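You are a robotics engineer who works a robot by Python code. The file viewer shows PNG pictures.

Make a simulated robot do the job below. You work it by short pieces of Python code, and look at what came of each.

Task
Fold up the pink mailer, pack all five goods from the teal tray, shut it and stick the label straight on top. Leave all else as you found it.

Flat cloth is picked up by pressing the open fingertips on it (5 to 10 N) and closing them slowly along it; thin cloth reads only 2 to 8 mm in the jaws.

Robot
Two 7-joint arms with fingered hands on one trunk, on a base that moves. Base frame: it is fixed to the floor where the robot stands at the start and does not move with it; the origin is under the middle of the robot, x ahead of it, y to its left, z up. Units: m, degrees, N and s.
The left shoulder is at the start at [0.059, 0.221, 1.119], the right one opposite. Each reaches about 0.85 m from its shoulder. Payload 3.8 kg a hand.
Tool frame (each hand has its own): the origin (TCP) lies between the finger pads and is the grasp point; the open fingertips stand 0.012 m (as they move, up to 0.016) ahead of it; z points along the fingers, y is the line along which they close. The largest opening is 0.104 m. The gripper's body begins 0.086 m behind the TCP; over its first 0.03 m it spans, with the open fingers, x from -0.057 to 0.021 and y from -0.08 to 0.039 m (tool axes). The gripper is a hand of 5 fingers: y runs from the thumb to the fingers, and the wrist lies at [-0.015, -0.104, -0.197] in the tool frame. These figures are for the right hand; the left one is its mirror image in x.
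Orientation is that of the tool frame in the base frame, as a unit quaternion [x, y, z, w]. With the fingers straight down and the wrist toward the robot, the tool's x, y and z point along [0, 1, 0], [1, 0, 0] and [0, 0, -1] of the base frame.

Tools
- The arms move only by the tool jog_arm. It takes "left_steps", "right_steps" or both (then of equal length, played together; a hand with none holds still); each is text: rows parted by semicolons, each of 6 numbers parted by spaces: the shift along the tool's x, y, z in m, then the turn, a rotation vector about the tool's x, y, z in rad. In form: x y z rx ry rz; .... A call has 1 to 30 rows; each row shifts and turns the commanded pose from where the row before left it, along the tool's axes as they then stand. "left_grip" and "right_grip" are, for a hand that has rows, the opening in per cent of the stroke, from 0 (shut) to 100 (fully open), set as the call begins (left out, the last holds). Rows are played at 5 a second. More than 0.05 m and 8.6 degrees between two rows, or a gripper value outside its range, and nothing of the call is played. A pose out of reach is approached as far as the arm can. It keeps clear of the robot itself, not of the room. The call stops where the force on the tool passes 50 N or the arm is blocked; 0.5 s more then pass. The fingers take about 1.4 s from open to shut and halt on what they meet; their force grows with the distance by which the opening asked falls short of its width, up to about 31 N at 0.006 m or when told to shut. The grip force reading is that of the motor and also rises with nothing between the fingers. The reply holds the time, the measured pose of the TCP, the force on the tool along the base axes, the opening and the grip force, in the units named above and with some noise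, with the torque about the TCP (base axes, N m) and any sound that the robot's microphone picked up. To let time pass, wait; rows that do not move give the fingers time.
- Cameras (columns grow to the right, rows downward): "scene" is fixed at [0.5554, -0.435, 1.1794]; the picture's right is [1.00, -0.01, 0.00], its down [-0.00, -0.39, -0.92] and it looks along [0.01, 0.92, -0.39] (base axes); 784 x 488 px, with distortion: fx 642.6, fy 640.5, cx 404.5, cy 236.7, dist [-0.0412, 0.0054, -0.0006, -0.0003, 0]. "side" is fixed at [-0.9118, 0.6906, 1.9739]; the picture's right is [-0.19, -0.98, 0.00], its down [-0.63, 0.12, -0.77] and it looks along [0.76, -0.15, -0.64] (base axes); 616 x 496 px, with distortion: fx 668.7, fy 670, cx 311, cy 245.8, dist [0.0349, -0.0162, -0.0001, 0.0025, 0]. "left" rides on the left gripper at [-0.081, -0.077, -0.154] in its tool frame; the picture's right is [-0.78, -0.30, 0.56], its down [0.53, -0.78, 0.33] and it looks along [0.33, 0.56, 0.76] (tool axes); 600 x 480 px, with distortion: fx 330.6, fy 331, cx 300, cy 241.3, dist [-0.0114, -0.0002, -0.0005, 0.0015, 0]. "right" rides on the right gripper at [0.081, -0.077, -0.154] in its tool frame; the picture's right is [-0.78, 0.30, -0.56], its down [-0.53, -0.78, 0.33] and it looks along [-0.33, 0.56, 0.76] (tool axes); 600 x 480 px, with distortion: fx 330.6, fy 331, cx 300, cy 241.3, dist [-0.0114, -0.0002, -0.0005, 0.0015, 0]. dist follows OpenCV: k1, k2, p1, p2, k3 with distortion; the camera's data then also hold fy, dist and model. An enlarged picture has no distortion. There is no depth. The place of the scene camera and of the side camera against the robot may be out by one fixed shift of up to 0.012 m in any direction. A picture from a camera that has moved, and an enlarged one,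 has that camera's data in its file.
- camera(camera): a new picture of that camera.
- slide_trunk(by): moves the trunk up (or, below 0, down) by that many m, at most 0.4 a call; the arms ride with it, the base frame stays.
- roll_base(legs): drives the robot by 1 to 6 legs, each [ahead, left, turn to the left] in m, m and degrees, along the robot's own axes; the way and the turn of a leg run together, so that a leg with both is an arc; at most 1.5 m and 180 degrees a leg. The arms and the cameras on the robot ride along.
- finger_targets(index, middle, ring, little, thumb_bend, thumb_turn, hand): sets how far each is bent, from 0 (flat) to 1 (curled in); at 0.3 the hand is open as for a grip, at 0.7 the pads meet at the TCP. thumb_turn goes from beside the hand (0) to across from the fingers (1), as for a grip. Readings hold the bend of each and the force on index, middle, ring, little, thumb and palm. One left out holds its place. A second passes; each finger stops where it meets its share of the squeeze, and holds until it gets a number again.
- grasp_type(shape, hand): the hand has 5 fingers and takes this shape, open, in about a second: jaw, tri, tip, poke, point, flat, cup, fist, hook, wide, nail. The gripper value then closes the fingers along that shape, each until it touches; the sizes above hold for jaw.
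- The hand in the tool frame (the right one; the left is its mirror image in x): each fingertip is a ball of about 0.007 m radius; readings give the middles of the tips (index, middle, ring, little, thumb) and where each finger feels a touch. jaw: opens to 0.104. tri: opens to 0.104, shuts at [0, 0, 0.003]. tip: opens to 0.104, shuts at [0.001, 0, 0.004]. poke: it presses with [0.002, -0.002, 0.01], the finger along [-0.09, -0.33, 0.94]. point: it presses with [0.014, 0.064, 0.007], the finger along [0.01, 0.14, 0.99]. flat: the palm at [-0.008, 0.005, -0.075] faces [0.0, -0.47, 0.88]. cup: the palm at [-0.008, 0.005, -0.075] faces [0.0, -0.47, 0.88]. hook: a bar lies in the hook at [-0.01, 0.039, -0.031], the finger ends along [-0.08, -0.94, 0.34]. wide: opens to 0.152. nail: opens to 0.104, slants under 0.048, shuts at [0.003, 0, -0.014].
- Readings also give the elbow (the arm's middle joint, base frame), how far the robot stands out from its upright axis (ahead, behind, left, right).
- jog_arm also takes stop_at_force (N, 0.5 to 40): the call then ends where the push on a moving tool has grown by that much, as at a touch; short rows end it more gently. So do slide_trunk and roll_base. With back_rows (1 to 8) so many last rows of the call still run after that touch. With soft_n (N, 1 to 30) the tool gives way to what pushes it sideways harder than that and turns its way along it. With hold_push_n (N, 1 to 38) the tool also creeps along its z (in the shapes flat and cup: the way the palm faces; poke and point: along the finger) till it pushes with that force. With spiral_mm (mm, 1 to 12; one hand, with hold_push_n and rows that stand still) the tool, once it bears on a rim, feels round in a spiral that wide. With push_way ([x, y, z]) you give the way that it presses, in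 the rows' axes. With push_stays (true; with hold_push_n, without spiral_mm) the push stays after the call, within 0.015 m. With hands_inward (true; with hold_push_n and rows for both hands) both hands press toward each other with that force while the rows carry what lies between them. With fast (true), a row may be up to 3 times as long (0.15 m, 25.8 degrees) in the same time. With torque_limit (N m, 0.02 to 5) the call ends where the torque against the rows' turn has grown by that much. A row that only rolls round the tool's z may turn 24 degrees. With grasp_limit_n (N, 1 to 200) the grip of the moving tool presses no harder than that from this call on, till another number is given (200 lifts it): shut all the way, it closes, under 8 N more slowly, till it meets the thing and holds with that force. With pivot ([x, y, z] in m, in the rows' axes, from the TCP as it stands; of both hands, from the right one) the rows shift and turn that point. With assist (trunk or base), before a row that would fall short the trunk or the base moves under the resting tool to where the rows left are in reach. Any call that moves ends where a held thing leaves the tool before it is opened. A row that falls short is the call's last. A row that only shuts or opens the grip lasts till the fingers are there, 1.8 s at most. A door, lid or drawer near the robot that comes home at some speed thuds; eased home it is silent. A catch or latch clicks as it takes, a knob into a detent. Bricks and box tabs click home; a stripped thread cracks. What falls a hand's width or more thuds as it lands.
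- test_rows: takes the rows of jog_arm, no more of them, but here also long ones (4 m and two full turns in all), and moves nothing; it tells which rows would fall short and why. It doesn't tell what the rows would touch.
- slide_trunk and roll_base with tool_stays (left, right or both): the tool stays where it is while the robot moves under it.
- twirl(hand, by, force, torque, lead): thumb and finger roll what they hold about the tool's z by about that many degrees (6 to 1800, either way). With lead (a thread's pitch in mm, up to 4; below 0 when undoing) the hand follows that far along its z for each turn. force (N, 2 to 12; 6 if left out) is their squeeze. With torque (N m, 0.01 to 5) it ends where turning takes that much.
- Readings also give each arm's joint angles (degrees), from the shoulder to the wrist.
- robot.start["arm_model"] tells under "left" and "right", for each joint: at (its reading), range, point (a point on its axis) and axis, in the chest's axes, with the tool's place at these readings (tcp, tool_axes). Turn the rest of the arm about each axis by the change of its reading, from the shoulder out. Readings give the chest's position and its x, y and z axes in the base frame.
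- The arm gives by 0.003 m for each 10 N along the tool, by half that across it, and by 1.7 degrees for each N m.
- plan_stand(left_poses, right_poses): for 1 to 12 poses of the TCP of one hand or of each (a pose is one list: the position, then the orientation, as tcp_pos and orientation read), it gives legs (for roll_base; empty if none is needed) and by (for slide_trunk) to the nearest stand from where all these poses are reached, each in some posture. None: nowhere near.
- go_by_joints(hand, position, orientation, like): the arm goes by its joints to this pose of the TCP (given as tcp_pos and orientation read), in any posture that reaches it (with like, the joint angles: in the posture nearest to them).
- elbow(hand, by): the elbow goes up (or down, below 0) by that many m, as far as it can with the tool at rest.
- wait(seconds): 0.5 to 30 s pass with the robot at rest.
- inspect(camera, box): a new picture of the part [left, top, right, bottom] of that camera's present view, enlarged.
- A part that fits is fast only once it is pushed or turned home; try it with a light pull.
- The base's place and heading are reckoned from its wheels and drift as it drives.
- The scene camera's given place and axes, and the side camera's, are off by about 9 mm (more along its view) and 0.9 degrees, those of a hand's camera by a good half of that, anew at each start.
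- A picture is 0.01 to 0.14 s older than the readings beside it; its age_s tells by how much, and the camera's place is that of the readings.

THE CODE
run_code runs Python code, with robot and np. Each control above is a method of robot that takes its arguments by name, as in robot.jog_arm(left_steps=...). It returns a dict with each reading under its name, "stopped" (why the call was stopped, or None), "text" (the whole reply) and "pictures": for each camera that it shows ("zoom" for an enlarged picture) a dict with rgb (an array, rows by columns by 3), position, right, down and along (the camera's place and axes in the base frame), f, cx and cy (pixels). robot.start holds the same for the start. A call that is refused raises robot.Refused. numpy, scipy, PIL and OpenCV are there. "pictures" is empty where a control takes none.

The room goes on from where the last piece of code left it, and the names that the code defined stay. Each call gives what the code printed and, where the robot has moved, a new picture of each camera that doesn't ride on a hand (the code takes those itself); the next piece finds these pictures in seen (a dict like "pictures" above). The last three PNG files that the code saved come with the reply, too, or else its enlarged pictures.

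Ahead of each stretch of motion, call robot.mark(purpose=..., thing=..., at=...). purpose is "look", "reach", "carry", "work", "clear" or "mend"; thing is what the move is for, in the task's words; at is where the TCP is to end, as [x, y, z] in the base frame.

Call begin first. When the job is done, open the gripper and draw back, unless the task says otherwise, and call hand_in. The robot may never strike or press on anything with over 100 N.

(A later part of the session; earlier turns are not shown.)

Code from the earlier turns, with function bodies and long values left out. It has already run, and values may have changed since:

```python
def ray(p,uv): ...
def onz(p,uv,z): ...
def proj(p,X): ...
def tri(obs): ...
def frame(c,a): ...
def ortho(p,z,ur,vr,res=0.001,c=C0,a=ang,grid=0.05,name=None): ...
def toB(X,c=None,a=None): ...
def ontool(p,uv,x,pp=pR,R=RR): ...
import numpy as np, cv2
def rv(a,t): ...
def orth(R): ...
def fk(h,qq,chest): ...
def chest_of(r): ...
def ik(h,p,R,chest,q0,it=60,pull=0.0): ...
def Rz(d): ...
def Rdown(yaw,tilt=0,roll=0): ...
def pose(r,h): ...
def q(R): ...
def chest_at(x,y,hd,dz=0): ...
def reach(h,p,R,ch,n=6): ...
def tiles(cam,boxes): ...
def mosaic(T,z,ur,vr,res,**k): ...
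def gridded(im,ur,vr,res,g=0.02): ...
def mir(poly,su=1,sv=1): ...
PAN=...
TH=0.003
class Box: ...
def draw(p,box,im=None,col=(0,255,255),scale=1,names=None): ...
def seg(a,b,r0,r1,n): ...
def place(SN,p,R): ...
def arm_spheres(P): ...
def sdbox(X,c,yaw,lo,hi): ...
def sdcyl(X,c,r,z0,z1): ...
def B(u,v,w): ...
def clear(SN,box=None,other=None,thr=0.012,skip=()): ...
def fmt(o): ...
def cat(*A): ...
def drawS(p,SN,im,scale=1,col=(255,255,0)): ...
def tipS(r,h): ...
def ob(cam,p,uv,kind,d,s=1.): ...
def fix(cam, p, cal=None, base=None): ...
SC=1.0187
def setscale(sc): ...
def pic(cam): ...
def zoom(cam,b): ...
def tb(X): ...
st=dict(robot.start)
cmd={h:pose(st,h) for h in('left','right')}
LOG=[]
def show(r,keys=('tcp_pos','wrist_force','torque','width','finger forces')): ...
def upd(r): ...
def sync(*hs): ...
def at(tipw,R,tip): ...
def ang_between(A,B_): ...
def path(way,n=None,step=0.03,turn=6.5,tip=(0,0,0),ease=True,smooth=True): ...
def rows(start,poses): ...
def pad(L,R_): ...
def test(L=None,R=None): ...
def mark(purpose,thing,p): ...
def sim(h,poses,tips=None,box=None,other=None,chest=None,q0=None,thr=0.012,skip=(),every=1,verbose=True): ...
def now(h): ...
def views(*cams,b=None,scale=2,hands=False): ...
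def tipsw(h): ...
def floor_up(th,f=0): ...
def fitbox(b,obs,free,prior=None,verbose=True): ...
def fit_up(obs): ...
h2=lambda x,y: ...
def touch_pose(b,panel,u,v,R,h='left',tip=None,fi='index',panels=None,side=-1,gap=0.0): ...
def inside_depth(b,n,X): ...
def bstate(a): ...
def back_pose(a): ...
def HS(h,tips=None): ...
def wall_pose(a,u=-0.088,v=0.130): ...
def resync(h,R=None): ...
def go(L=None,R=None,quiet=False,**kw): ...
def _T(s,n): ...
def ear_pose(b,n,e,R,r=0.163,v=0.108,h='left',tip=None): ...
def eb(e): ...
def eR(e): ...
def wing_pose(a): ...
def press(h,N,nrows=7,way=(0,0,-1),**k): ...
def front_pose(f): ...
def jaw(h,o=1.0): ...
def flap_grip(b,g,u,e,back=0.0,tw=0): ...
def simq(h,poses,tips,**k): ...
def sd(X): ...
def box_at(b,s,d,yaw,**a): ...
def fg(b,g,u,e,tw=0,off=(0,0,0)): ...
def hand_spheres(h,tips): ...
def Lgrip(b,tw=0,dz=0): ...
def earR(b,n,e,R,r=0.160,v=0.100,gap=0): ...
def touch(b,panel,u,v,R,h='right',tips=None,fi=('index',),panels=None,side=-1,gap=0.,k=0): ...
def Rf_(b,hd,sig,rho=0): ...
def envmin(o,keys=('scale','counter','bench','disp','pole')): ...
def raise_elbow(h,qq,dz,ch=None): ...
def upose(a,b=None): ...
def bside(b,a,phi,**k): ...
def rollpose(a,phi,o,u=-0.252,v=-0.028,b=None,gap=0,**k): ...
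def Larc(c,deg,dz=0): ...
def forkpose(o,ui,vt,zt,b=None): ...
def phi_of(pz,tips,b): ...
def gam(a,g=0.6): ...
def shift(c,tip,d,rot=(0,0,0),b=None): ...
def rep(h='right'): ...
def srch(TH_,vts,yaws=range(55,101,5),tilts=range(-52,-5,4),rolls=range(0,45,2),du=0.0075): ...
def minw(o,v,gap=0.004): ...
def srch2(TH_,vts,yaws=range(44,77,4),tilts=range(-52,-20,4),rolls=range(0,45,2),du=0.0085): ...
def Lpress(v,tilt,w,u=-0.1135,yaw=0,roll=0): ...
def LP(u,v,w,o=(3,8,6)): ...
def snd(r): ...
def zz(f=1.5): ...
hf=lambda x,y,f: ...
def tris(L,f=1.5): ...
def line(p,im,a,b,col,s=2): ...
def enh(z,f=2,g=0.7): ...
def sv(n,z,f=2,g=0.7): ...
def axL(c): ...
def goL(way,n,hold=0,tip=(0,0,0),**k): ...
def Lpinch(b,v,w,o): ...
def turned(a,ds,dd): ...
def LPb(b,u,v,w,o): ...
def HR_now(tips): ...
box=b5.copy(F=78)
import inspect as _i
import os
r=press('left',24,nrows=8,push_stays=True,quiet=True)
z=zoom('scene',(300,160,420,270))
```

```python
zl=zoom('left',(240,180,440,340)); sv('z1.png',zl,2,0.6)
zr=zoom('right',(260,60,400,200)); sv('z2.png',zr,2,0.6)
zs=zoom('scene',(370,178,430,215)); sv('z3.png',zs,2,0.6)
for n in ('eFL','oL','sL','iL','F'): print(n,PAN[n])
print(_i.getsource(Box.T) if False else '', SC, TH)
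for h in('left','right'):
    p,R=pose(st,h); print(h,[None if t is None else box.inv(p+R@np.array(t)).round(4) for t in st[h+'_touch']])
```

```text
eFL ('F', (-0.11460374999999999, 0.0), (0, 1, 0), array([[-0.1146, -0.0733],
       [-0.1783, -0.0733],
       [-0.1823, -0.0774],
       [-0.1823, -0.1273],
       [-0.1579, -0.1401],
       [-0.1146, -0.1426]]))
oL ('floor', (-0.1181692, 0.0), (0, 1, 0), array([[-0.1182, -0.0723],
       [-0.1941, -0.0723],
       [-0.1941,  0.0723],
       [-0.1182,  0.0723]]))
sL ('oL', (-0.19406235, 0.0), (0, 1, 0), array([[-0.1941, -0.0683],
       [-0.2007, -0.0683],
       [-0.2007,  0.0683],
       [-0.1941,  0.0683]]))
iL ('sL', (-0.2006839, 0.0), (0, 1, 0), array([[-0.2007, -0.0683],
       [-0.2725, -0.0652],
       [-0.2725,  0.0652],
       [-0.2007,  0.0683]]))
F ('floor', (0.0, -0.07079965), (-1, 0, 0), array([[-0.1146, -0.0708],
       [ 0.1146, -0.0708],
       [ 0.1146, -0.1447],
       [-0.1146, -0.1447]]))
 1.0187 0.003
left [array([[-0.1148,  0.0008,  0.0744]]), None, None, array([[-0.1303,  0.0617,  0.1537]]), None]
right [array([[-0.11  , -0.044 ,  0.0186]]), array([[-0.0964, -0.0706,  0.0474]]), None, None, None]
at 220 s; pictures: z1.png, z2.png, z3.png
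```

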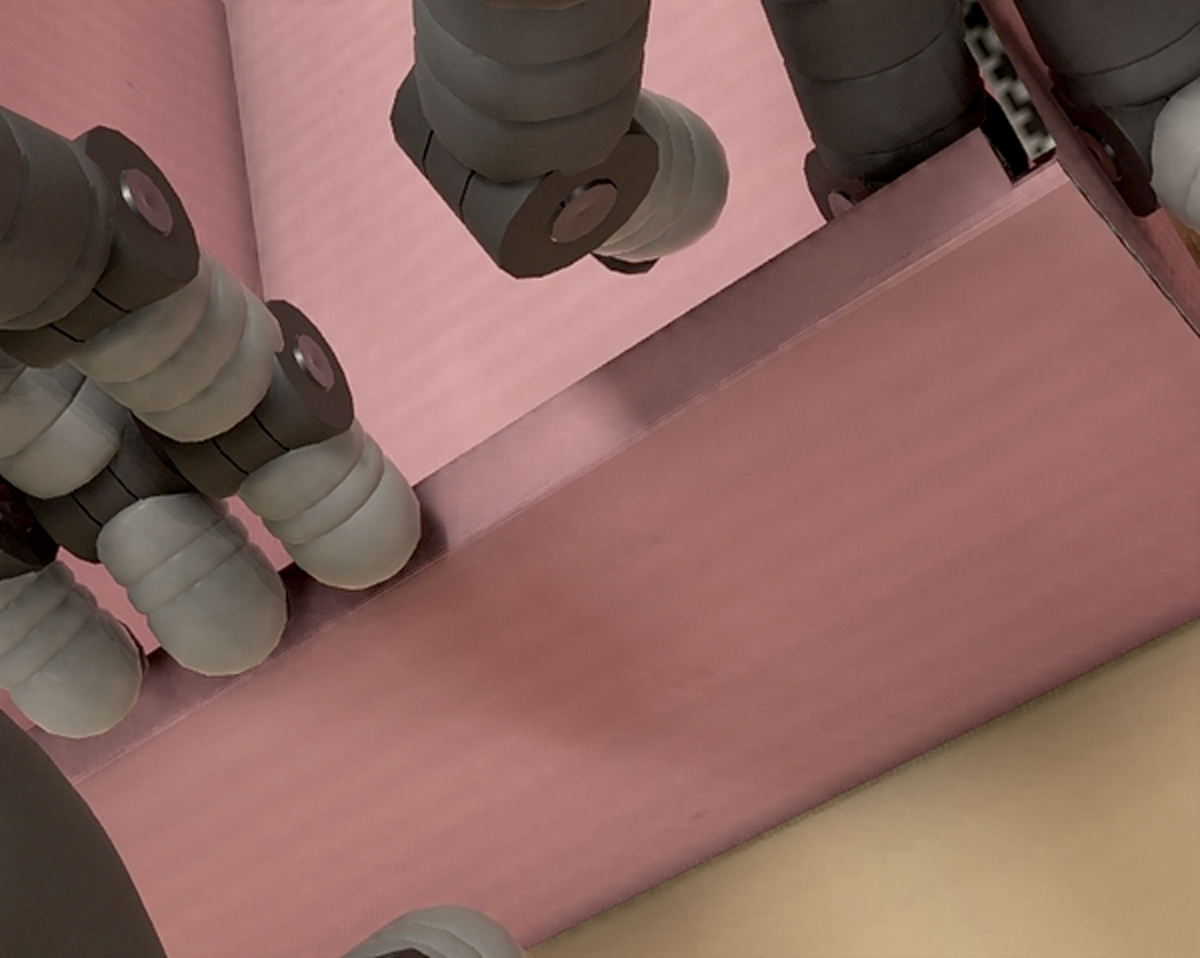

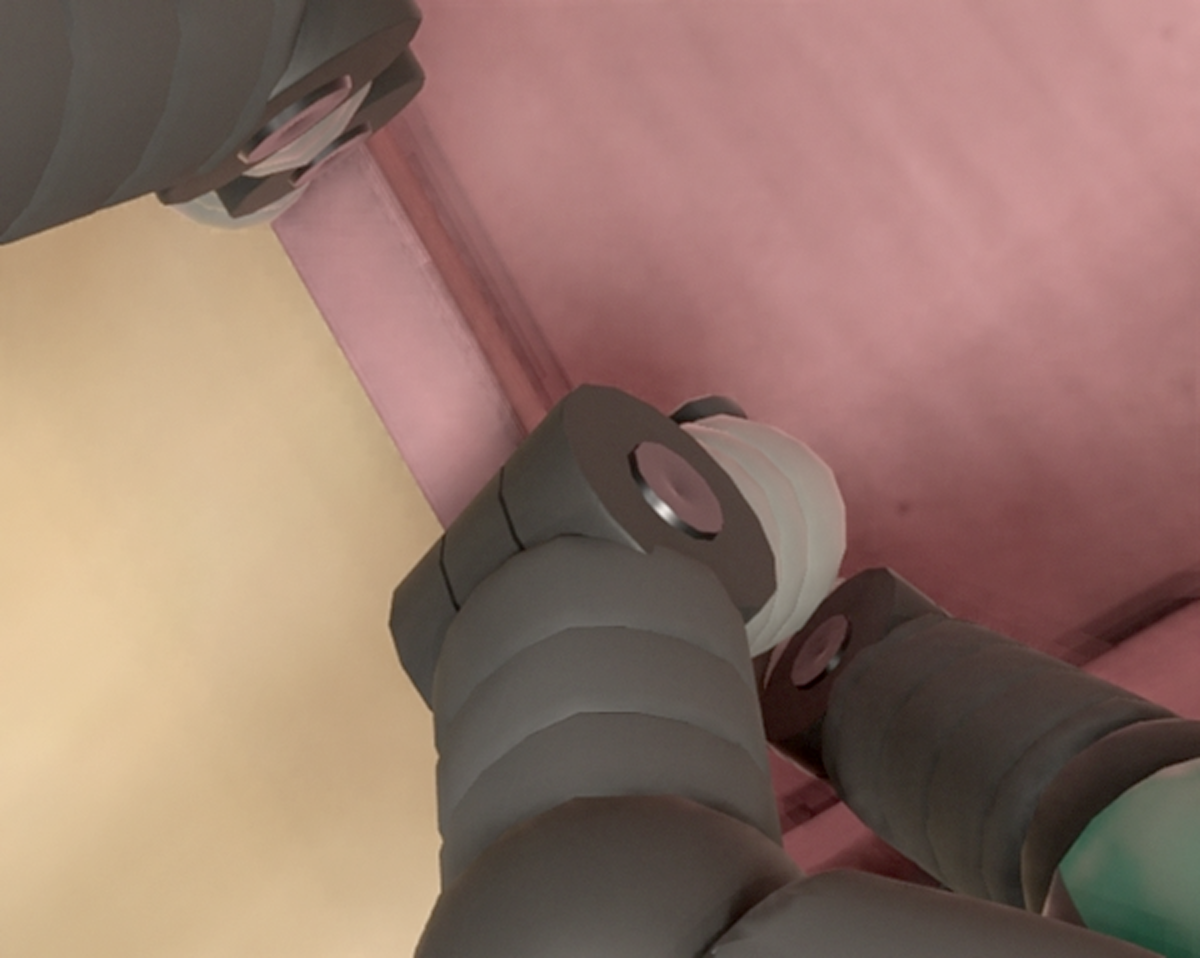

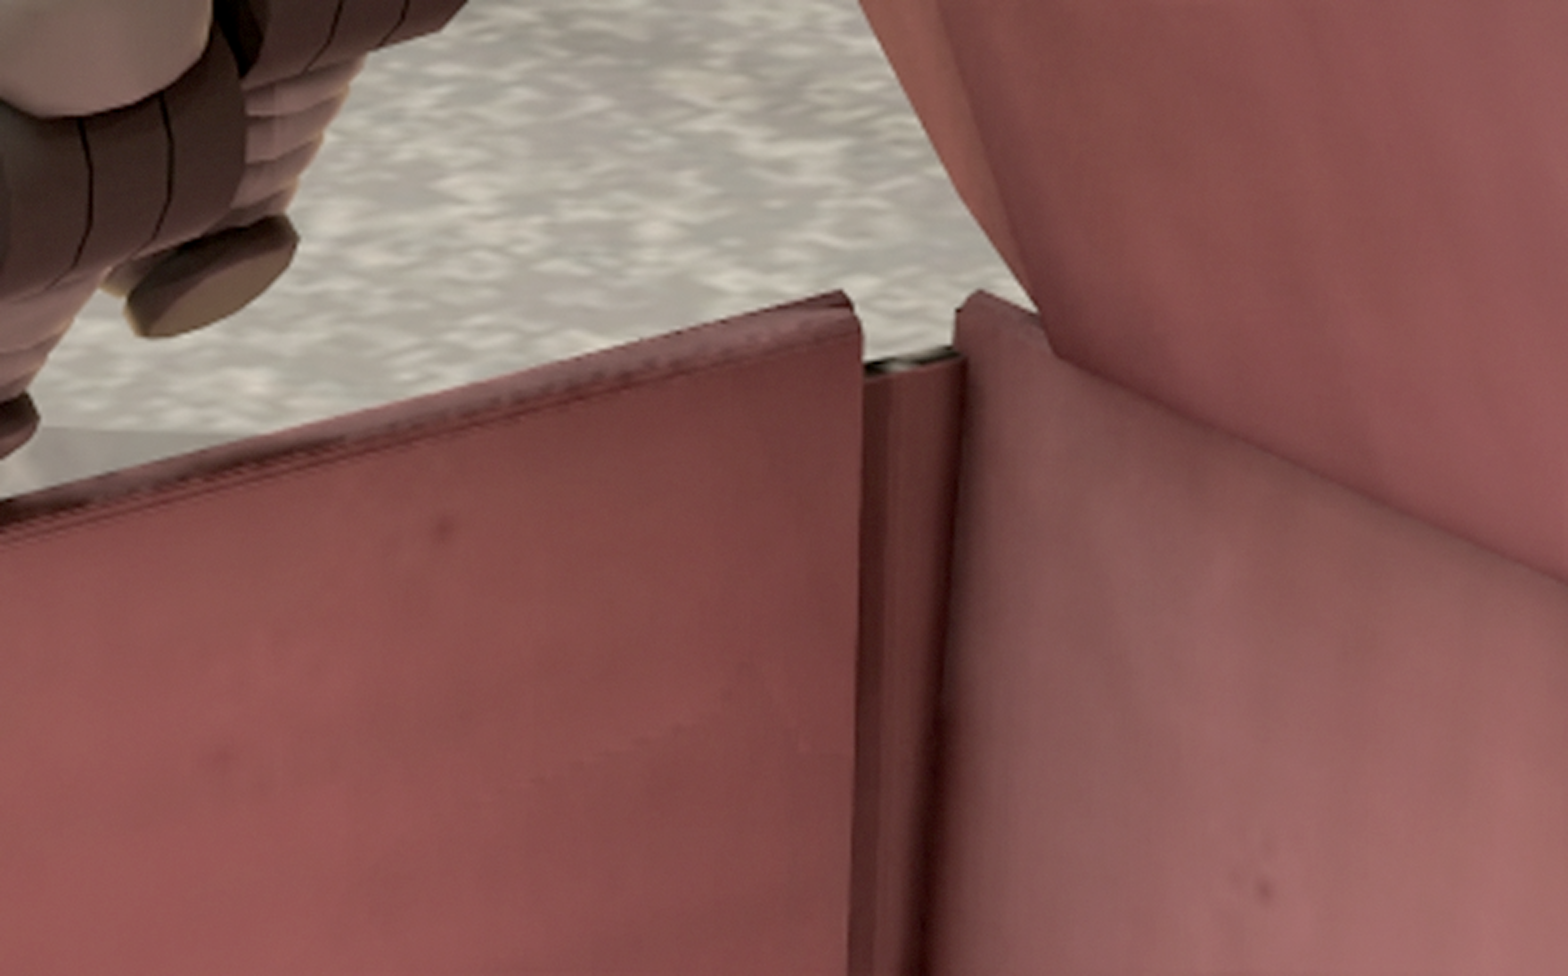

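```python
box.a['F']=90; box.a['sL']=70; box.a['iL']=110
sync('left')
ct=np.array(st['left_touch'][0])
c1=shift(cmd['left'],ct,(0,0,0),(0,0,-13)); c1=shift(c1,ct,(0,0,0),(-5,0,0))
T=np.array(st['left_fingertips'])
print(box.inv(tipsw('left')).round(4)); print(box.inv(c1[0]+T@c1[1].T).round(4))
W=path([cmd['left'],c1],n=5,tip=ct)
oth=now('right')
_=simq('left',W,T,box=box,other=oth,thr=0.008,every=2)
print(fmt(clear(now('left'),box,oth,0.008)))
```

```text
[[-0.1177  0.0054  0.0825]
 [-0.1181  0.0223  0.0831]
 [-0.1205  0.0375  0.0884]
 [-0.1214  0.0537  0.1006]
 [-0.1644  0.0089  0.0743]]
[[-0.1166  0.0066  0.082 ]
 [-0.1132  0.0232  0.0812]
 [-0.1122  0.0389  0.0851]
 [-0.1094  0.0559  0.0959]
 [-0.1613  0.0197  0.0727]]
   0  palm/wL:-17 little/wL:-10 index/sL:-5 middle/sL:-5 ring/wL:-5 index/iL:-2 middle/iL:-2 index/oL:0 ring/lid:0 ring/sL:1 middle/oL:1 little/lid:2 ring/iL:4 ring/oL:5 middle/eBL:7 
   2  palm/wL:-16 ring/wL:-10 little/wL:-9 middle/sL:-6 index/sL:-6 little/lid:-4 middle/iL:-3 ring/lid:-3 index/iL:-3 ring/sL:-2 index/oL:0 ring/iL:1 middle/oL:1 ring/oL:5 middle/wL:5 middle/eBL:6 ring/eBL:8 
   4  palm/wL:-19 ring/wL:-10 little/wL:-8 little/lid:-8 index/sL:-6 ring/lid:-6 middle/sL:-4 middle/iL:-4 index/iL:-3 ring/sL:-1 ring/iL:0 index/oL:1 middle/wL:2 middle/oL:2 middle/eBL:5 ring/oL:6 middle/lid:6 ring/eBL:7 ('q', [88.0, 80.0, -84.0, 89.0, 135.0, -61.0, -68.0], 'elb', [-0.49, -0.19, 0.28])
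palm/wL:-15 little/wL:-10 ring/wL:-3 middle/sL:7 index/oL:8 middle/oL:8 index/sL:8
at 220 s; pictures: none, as the robot has not moved
```

```python
c1=shift(cmd['left'],ct,(0,0,0),(0,0,-10)); c1=shift(c1,ct,(0,0,0),(-5,0,0))
W=path([cmd['left'],c1],n=5,tip=ct)+[c1]*5
w=[round(float(x),3) for x in c1[1].T@np.array([0,0,-1.])]
r=go(L=W,hold_push_n=34,push_way=w,push_stays=True,quiet=True); print(r['stopped']); snd(r)
rep('left'); rep('right'); print(box.inv(tipsw('left')).round(4))
for h in('left','right'):
    p,R=pose(st,h); print(h,[None if t is None else box.inv(p+R@np.array(t)).round(4) for t in st[h+'_touch']])
z=zoom('scene',(360,230,410,262)); sv('z1.png',z,1,0.6)
z=zoom('scene',(300,160,420,270)); sv('z2.png',z)
```

```text
None
left tip [-0.1163  0.0042  0.0815] F box [-7.5  0.8 33.6] ff [27.6, 8.3, 0.0, 0.3, 0.0, 0.6] touch [-0.0035, 0.0251, 0.0117] Ltq [-0.77, -0.49, 0.09] LF [-8.5  1.7 33.4] snd []
right tip [-0.1058 -0.0512  0.0184] F box [ 2.4 -3.6 -0.5] ff [13.3, 8.2, 0.0, 0.0, 0.0, 0.0] touch [0.0039, 0.0489, -0.056] Ltq [-0.77, -0.49, 0.09] LF [-8.5  1.7 33.4] snd []
[[-0.1163  0.0042  0.0815]
 [-0.1166  0.0203  0.0815]
 [-0.1135  0.0366  0.0846]
 [-0.1116  0.0537  0.0954]
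 [-0.1615  0.015   0.0718]]
left [array([[-0.1121,  0.0053,  0.0744]]), array([[-0.1159,  0.0246,  0.0722]]), None, array([[-0.1293,  0.07  ,  0.1621]]), None]
right [array([[-0.0942, -0.0697,  0.0712]]), array([[-0.0951, -0.071 ,  0.0476]]), None, None, None]
at 222 s; pictures: scene, side, z1.png, z2.png
```

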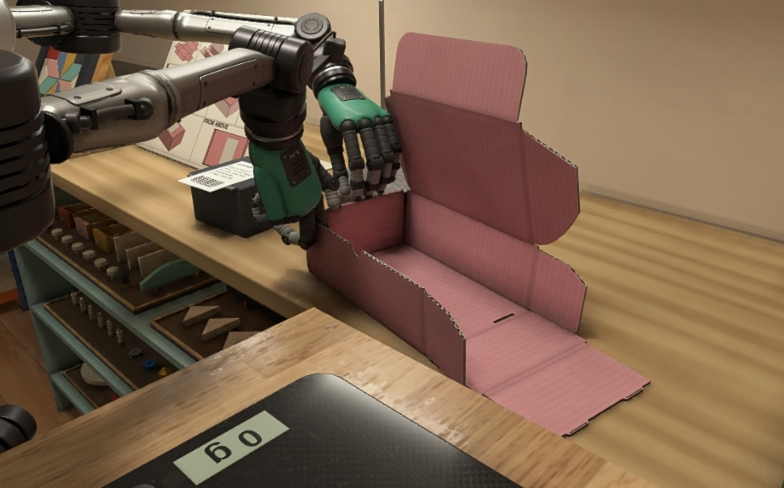

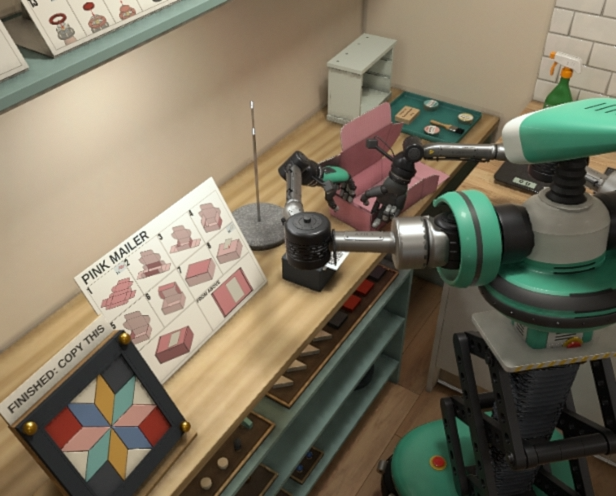

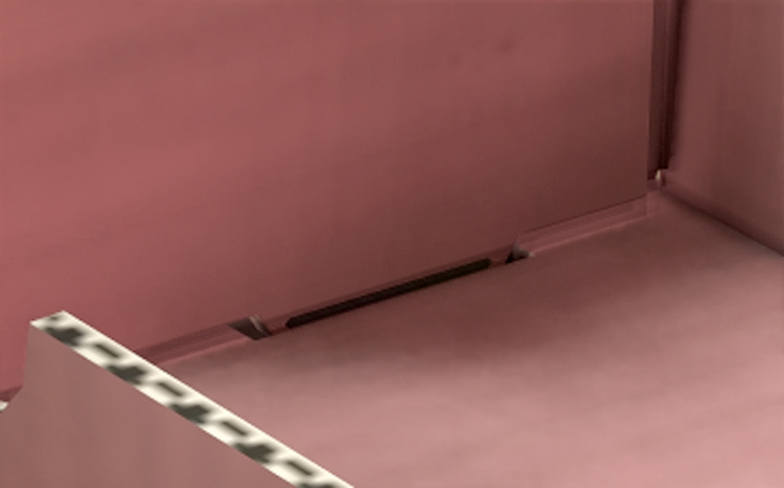

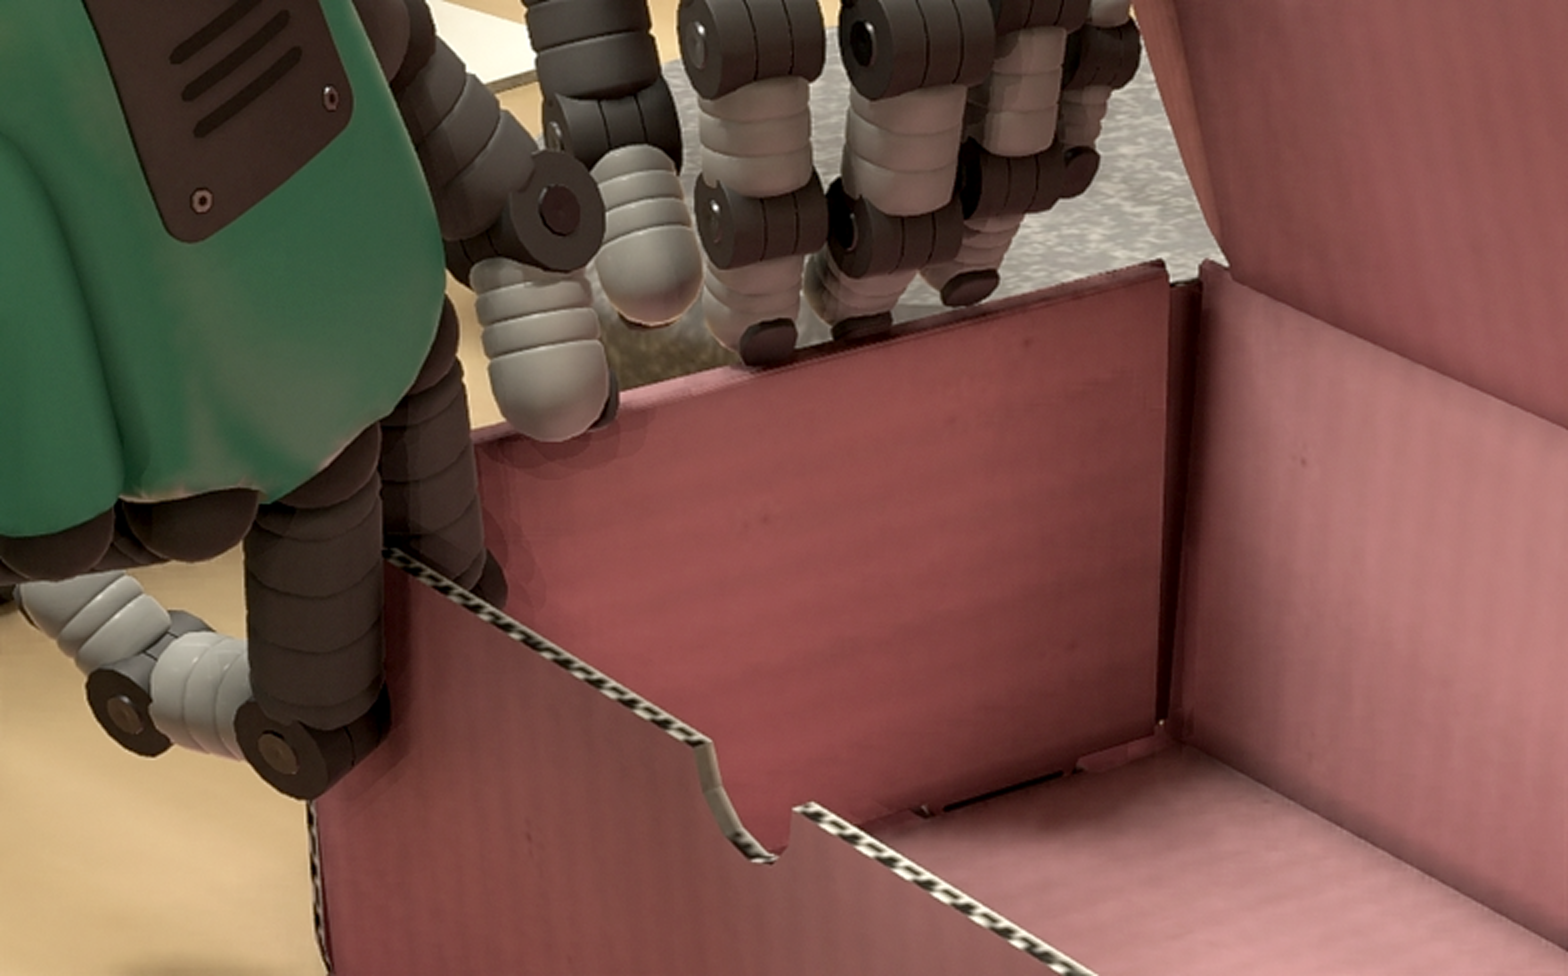

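```python
print(st['right_bend'],st['right_fingertips'][0])
tip=np.array(st['right_fingertips'][0])
c=shift(cmd['right'],tip,(-0.004,0.002,0))
r=go(R=path([cmd['right'],c],n=3,tip=tip)+[c]*2,quiet=True); print(r['stopped']); snd(r)
def rep2():
    rep('left'); rep('right')
    for h in('left','right'):
        p,R=pose(st,h); print(h,[None if t is None else box.inv(p+R@np.array(t))[0].round(4).tolist() for t in st[h+'_touch']],st[h+'_bend'])
rep2()
z=zoom('scene',(360,230,410,262)); sv('z1.png',z,1,0.6)
z=zoom('scene',(300,160,420,270)); sv('z2.png',z)
```

```text
[0.03, 0.6, 1.0, 1.0, 1.0, 0.11] [0.0105, 0.0921, -0.0192]
None
left tip [-0.1165  0.0043  0.0812] F box [-9.  -0.4 34.1] ff [18.0, 16.5, 0.0, 0.3, 0.0, 0.6] touch [-0.0048, 0.025, 0.0117] Ltq [-0.58, -0.58, 0.12] LF [-8.9  1.  32.8] snd []
right tip [-0.1061 -0.045   0.0203] F box [ 6.4 -2.6  0.4] ff [6.7, 6.7, 0.0, 0.1, 0.0, 0.0] touch [0.0161, 0.0914, -0.0179] Ltq [-0.58, -0.58, 0.12] LF [-8.9  1.  32.8] snd []
left [[-0.1126, 0.0041, 0.0742], [-0.1165, 0.0248, 0.0729], None, None, None] [0.57, 0.6, 0.58, 0.58, 0.57, 1.0]
right [[-0.1118, -0.0453, 0.0217], [-0.0951, -0.0708, 0.0497], None, None, None] [0.0, 0.58, 1.0, 1.0, 1.0, 0.11]
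at 224 s; pictures: scene, side, z1.png, z2.png
```

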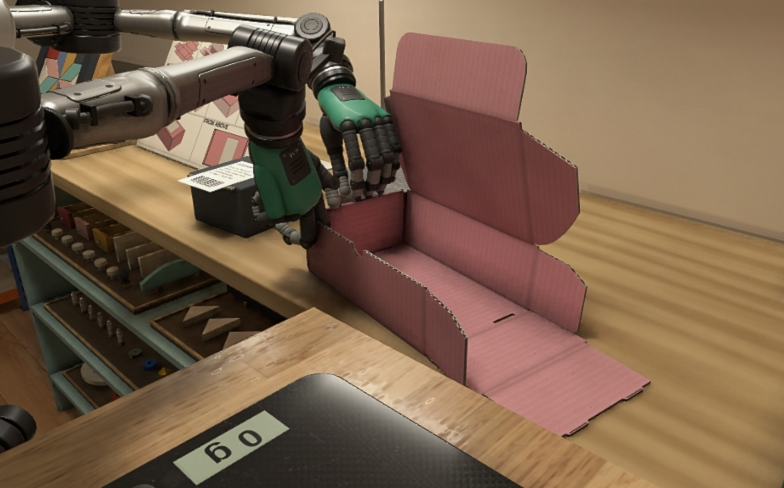

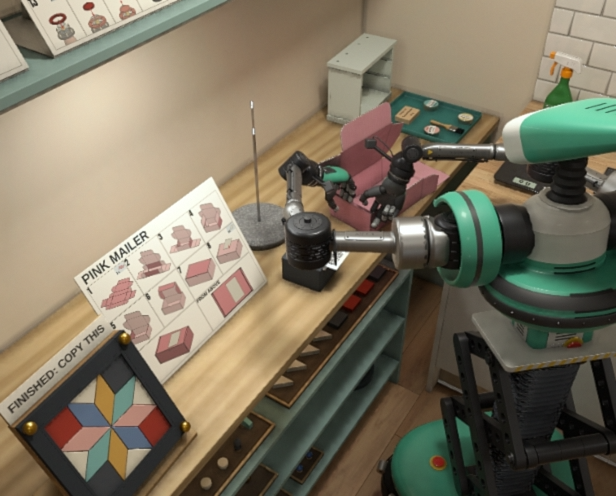

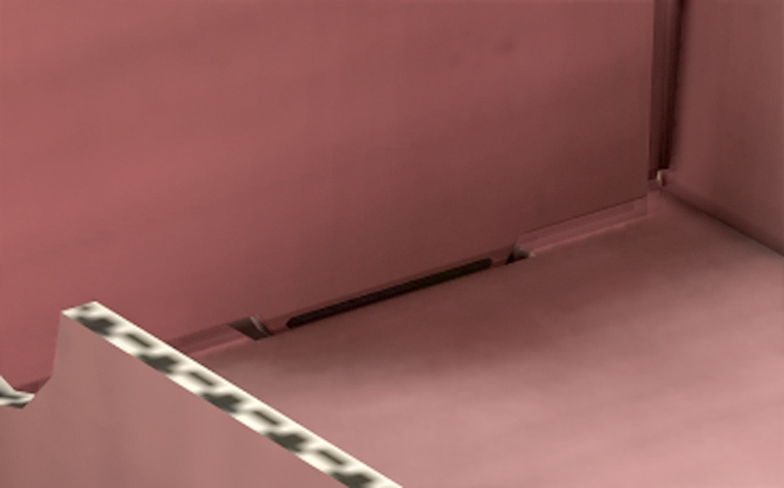

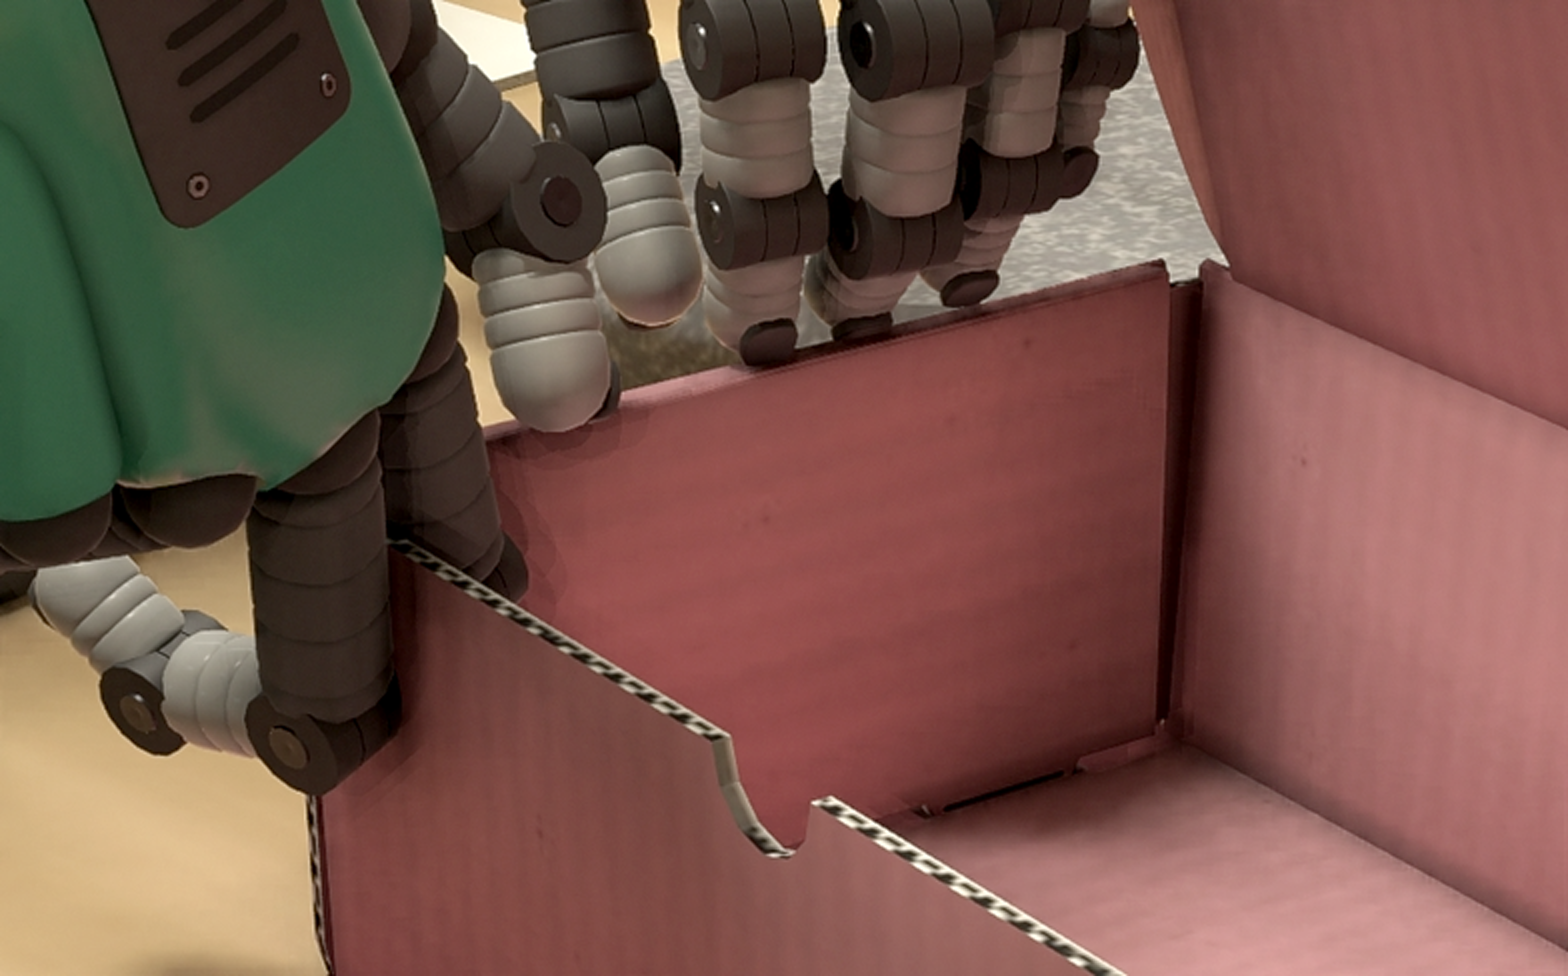

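```python
from collections import Counter
print(Counter(k for r_ in LOG for k in r_ if k not in robot.start))
ks=Counter(ln.split(':')[0] for r_ in LOG for ln in r_['text'].split('\n')); print([k for k in ks if k not in robot.start])
z=zoom('scene',(372,243,386,255)); sv('z1.png',z,2,0.6)
z=zoom('scene',(386,238,404,251)); sv('z2.png',z,2,0.6)
z=zoom('scene',(580,400,630,432)); sv('z3.png',z,2,0.6)
```

```text
Counter({'left_touch': 80, 'right_touch': 79, "left joints allow a turn about the tool's z of": 52, 'left_mean force': 47, 'right_mean force': 47, "right joints allow a turn about the tool's z of": 44, 'right_still pressing with': 15, 'left_still pressing with': 9, 'stopped in row 2 (right hand)': 2, 'stopped in row 6 (left hand)': 2, 'stopped in row 7 (left hand)': 1, 'stopped in row 3 (left hand)': 1, 'stopped in row 4 (left hand)': 1, 'stopped in row 13 (right hand)': 1})
['left_mean force', 'right_mean force', "left joints allow a turn about the tool's z of", "right joints allow a turn about the tool's z of", 'left_still pressing with', 'left_touch', 'right_touch', 'right_still pressing with', 'stopped in row 7 (left hand)', 'stopped in row 2 (right hand)', 'stopped in row 6 (left hand)', 'stopped in row 3 (left hand)', 'stopped in row 4 (left hand)', 'stopped in row 13 (right hand)']
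at 224 s; pictures: z1.png, z2.png, z3.png
```

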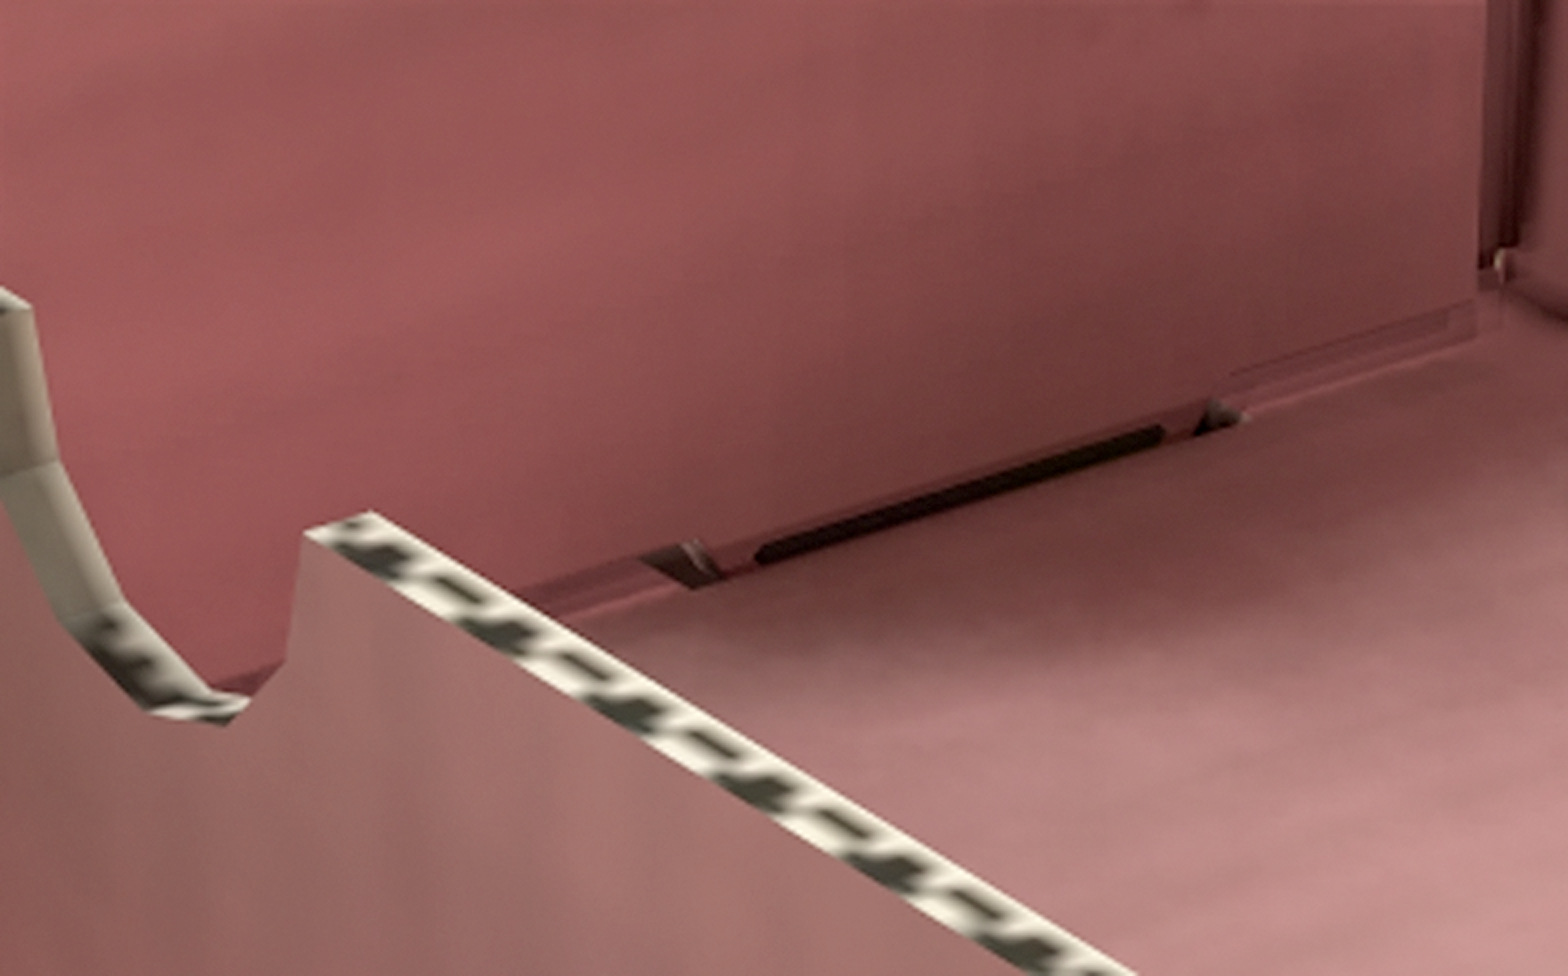

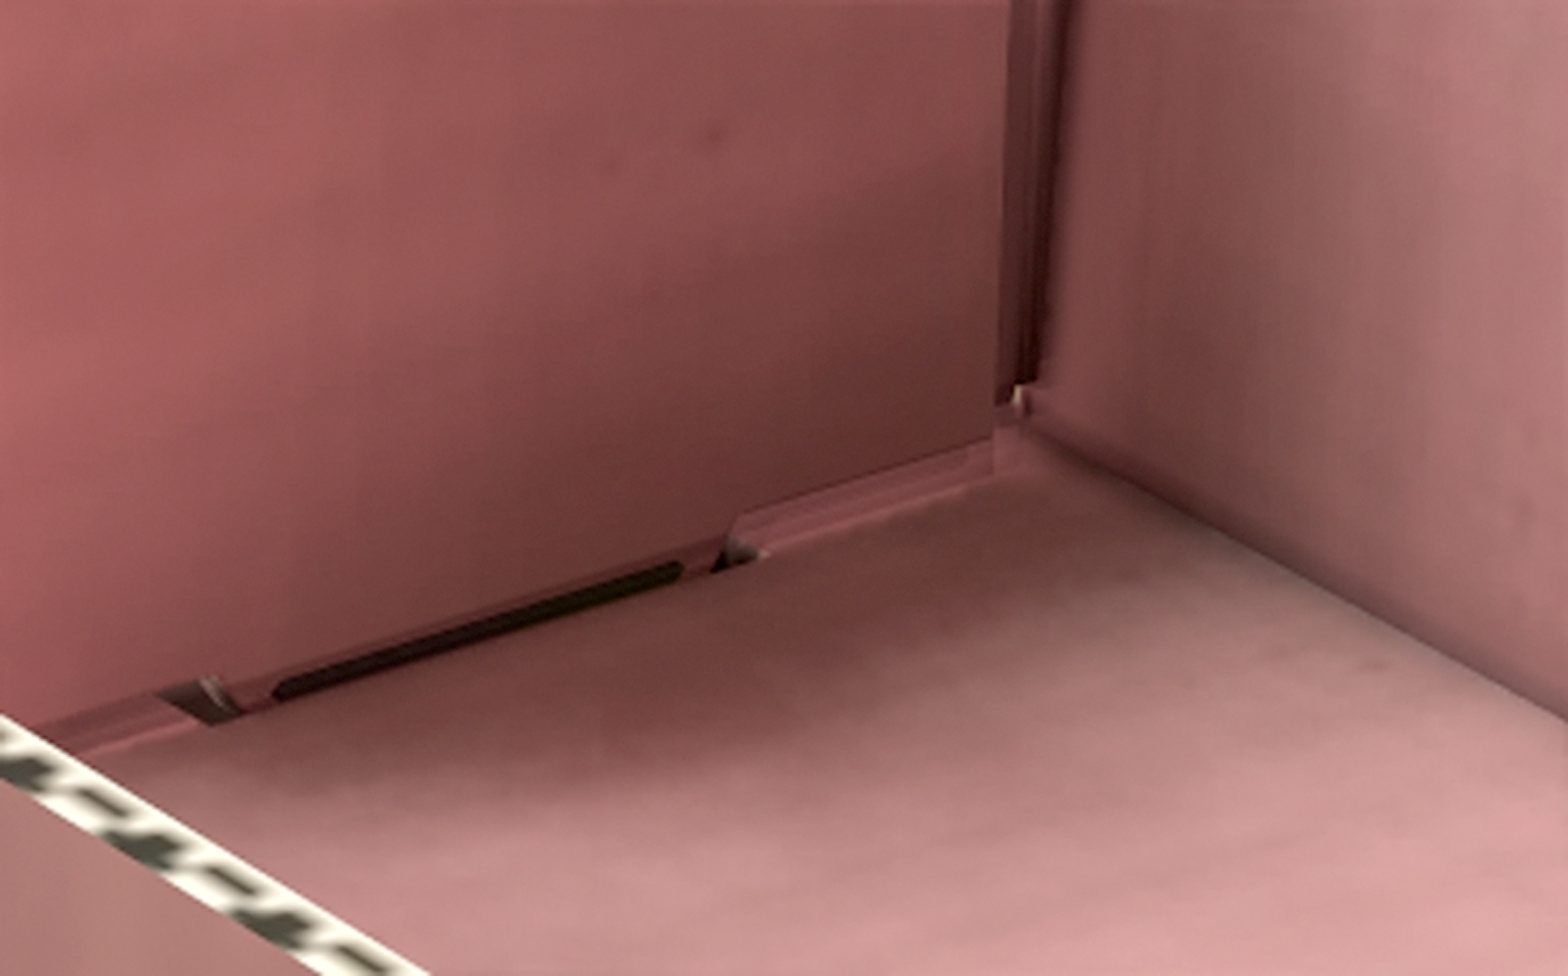

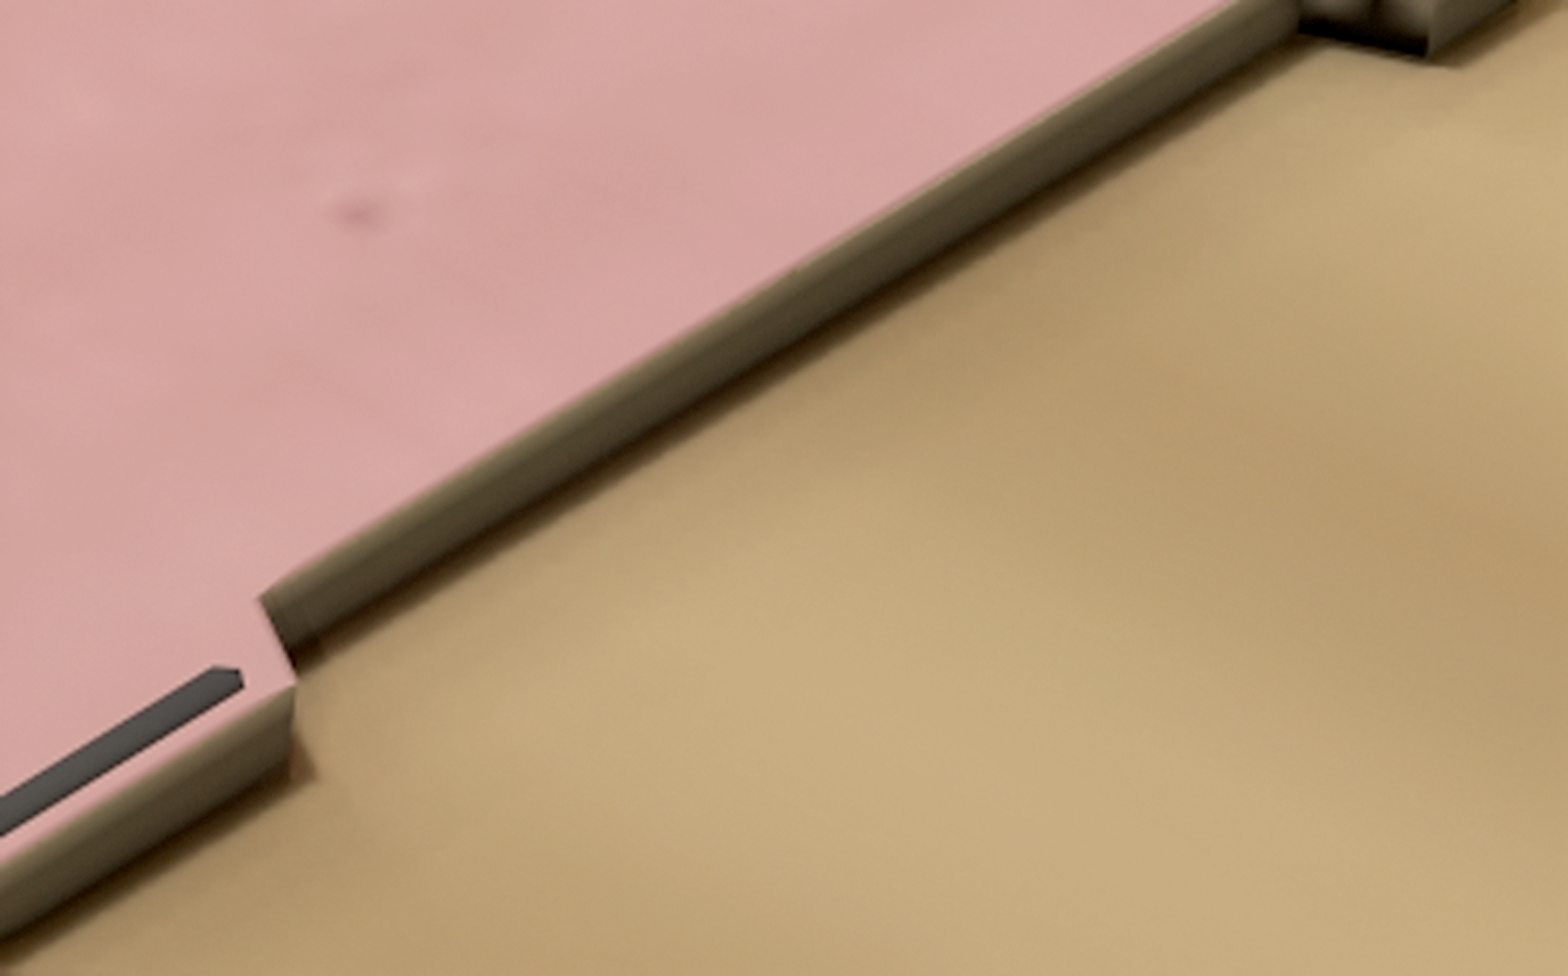

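```python
tip=np.array(st['right_fingertips'][0])
c=shift(cmd['right'],tip,(-0.006,0.000,0))
print(fmt(clear(cat(place(HS('right'),*c)),None,now('left'),0.01)))
r=go(R=path([cmd['right'],c],n=4,tip=tip)+[c]*2,quiet=True); print(r['stopped']); snd(r); print([k for k in r if k not in robot.start])
rep2()
z=zoom('scene',(360,230,410,262)); sv('z1.png',z,1,0.6)
z=zoom('scene',(300,160,420,270)); sv('z2.png',z)
```

```text
None
['left_mean force', 'left_still pressing with', 'left_touch', 'right_mean force', 'right_touch', "right joints allow a turn about the tool's z of"]
left tip [-0.1162  0.0033  0.0812] F box [-10.    0.8  34.2] ff [21.4, 16.1, 0.0, 0.1, 0.0, 0.5] touch [-0.0038, 0.0247, 0.0117] Ltq [-0.65, -0.49, 0.14] LF [-10.8   0.7  33.5] snd []
right tip [-0.1061 -0.0434  0.0218] F box [ 9.7 -5.9  0.5] ff [10.7, 4.6, 0.0, 0.1, 0.1, 0.0] touch [0.0187, 0.0942, -0.0197] Ltq [-0.65, -0.49, 0.14] LF [-10.8   0.7  33.5] snd []
left [[-0.1131, 0.0052, 0.0744], [-0.1163, 0.0242, 0.0728], None, None, None] [0.57, 0.59, 0.58, 0.58, 0.57, 1.0]
right [[-0.1111, -0.0427, 0.0208], [-0.0981, -0.0699, 0.0505], None, None, None] [0.0, 0.57, 1.0, 1.0, 1.0, 0.11]
at 226 s; pictures: scene, side, z1.png, z2.png
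```

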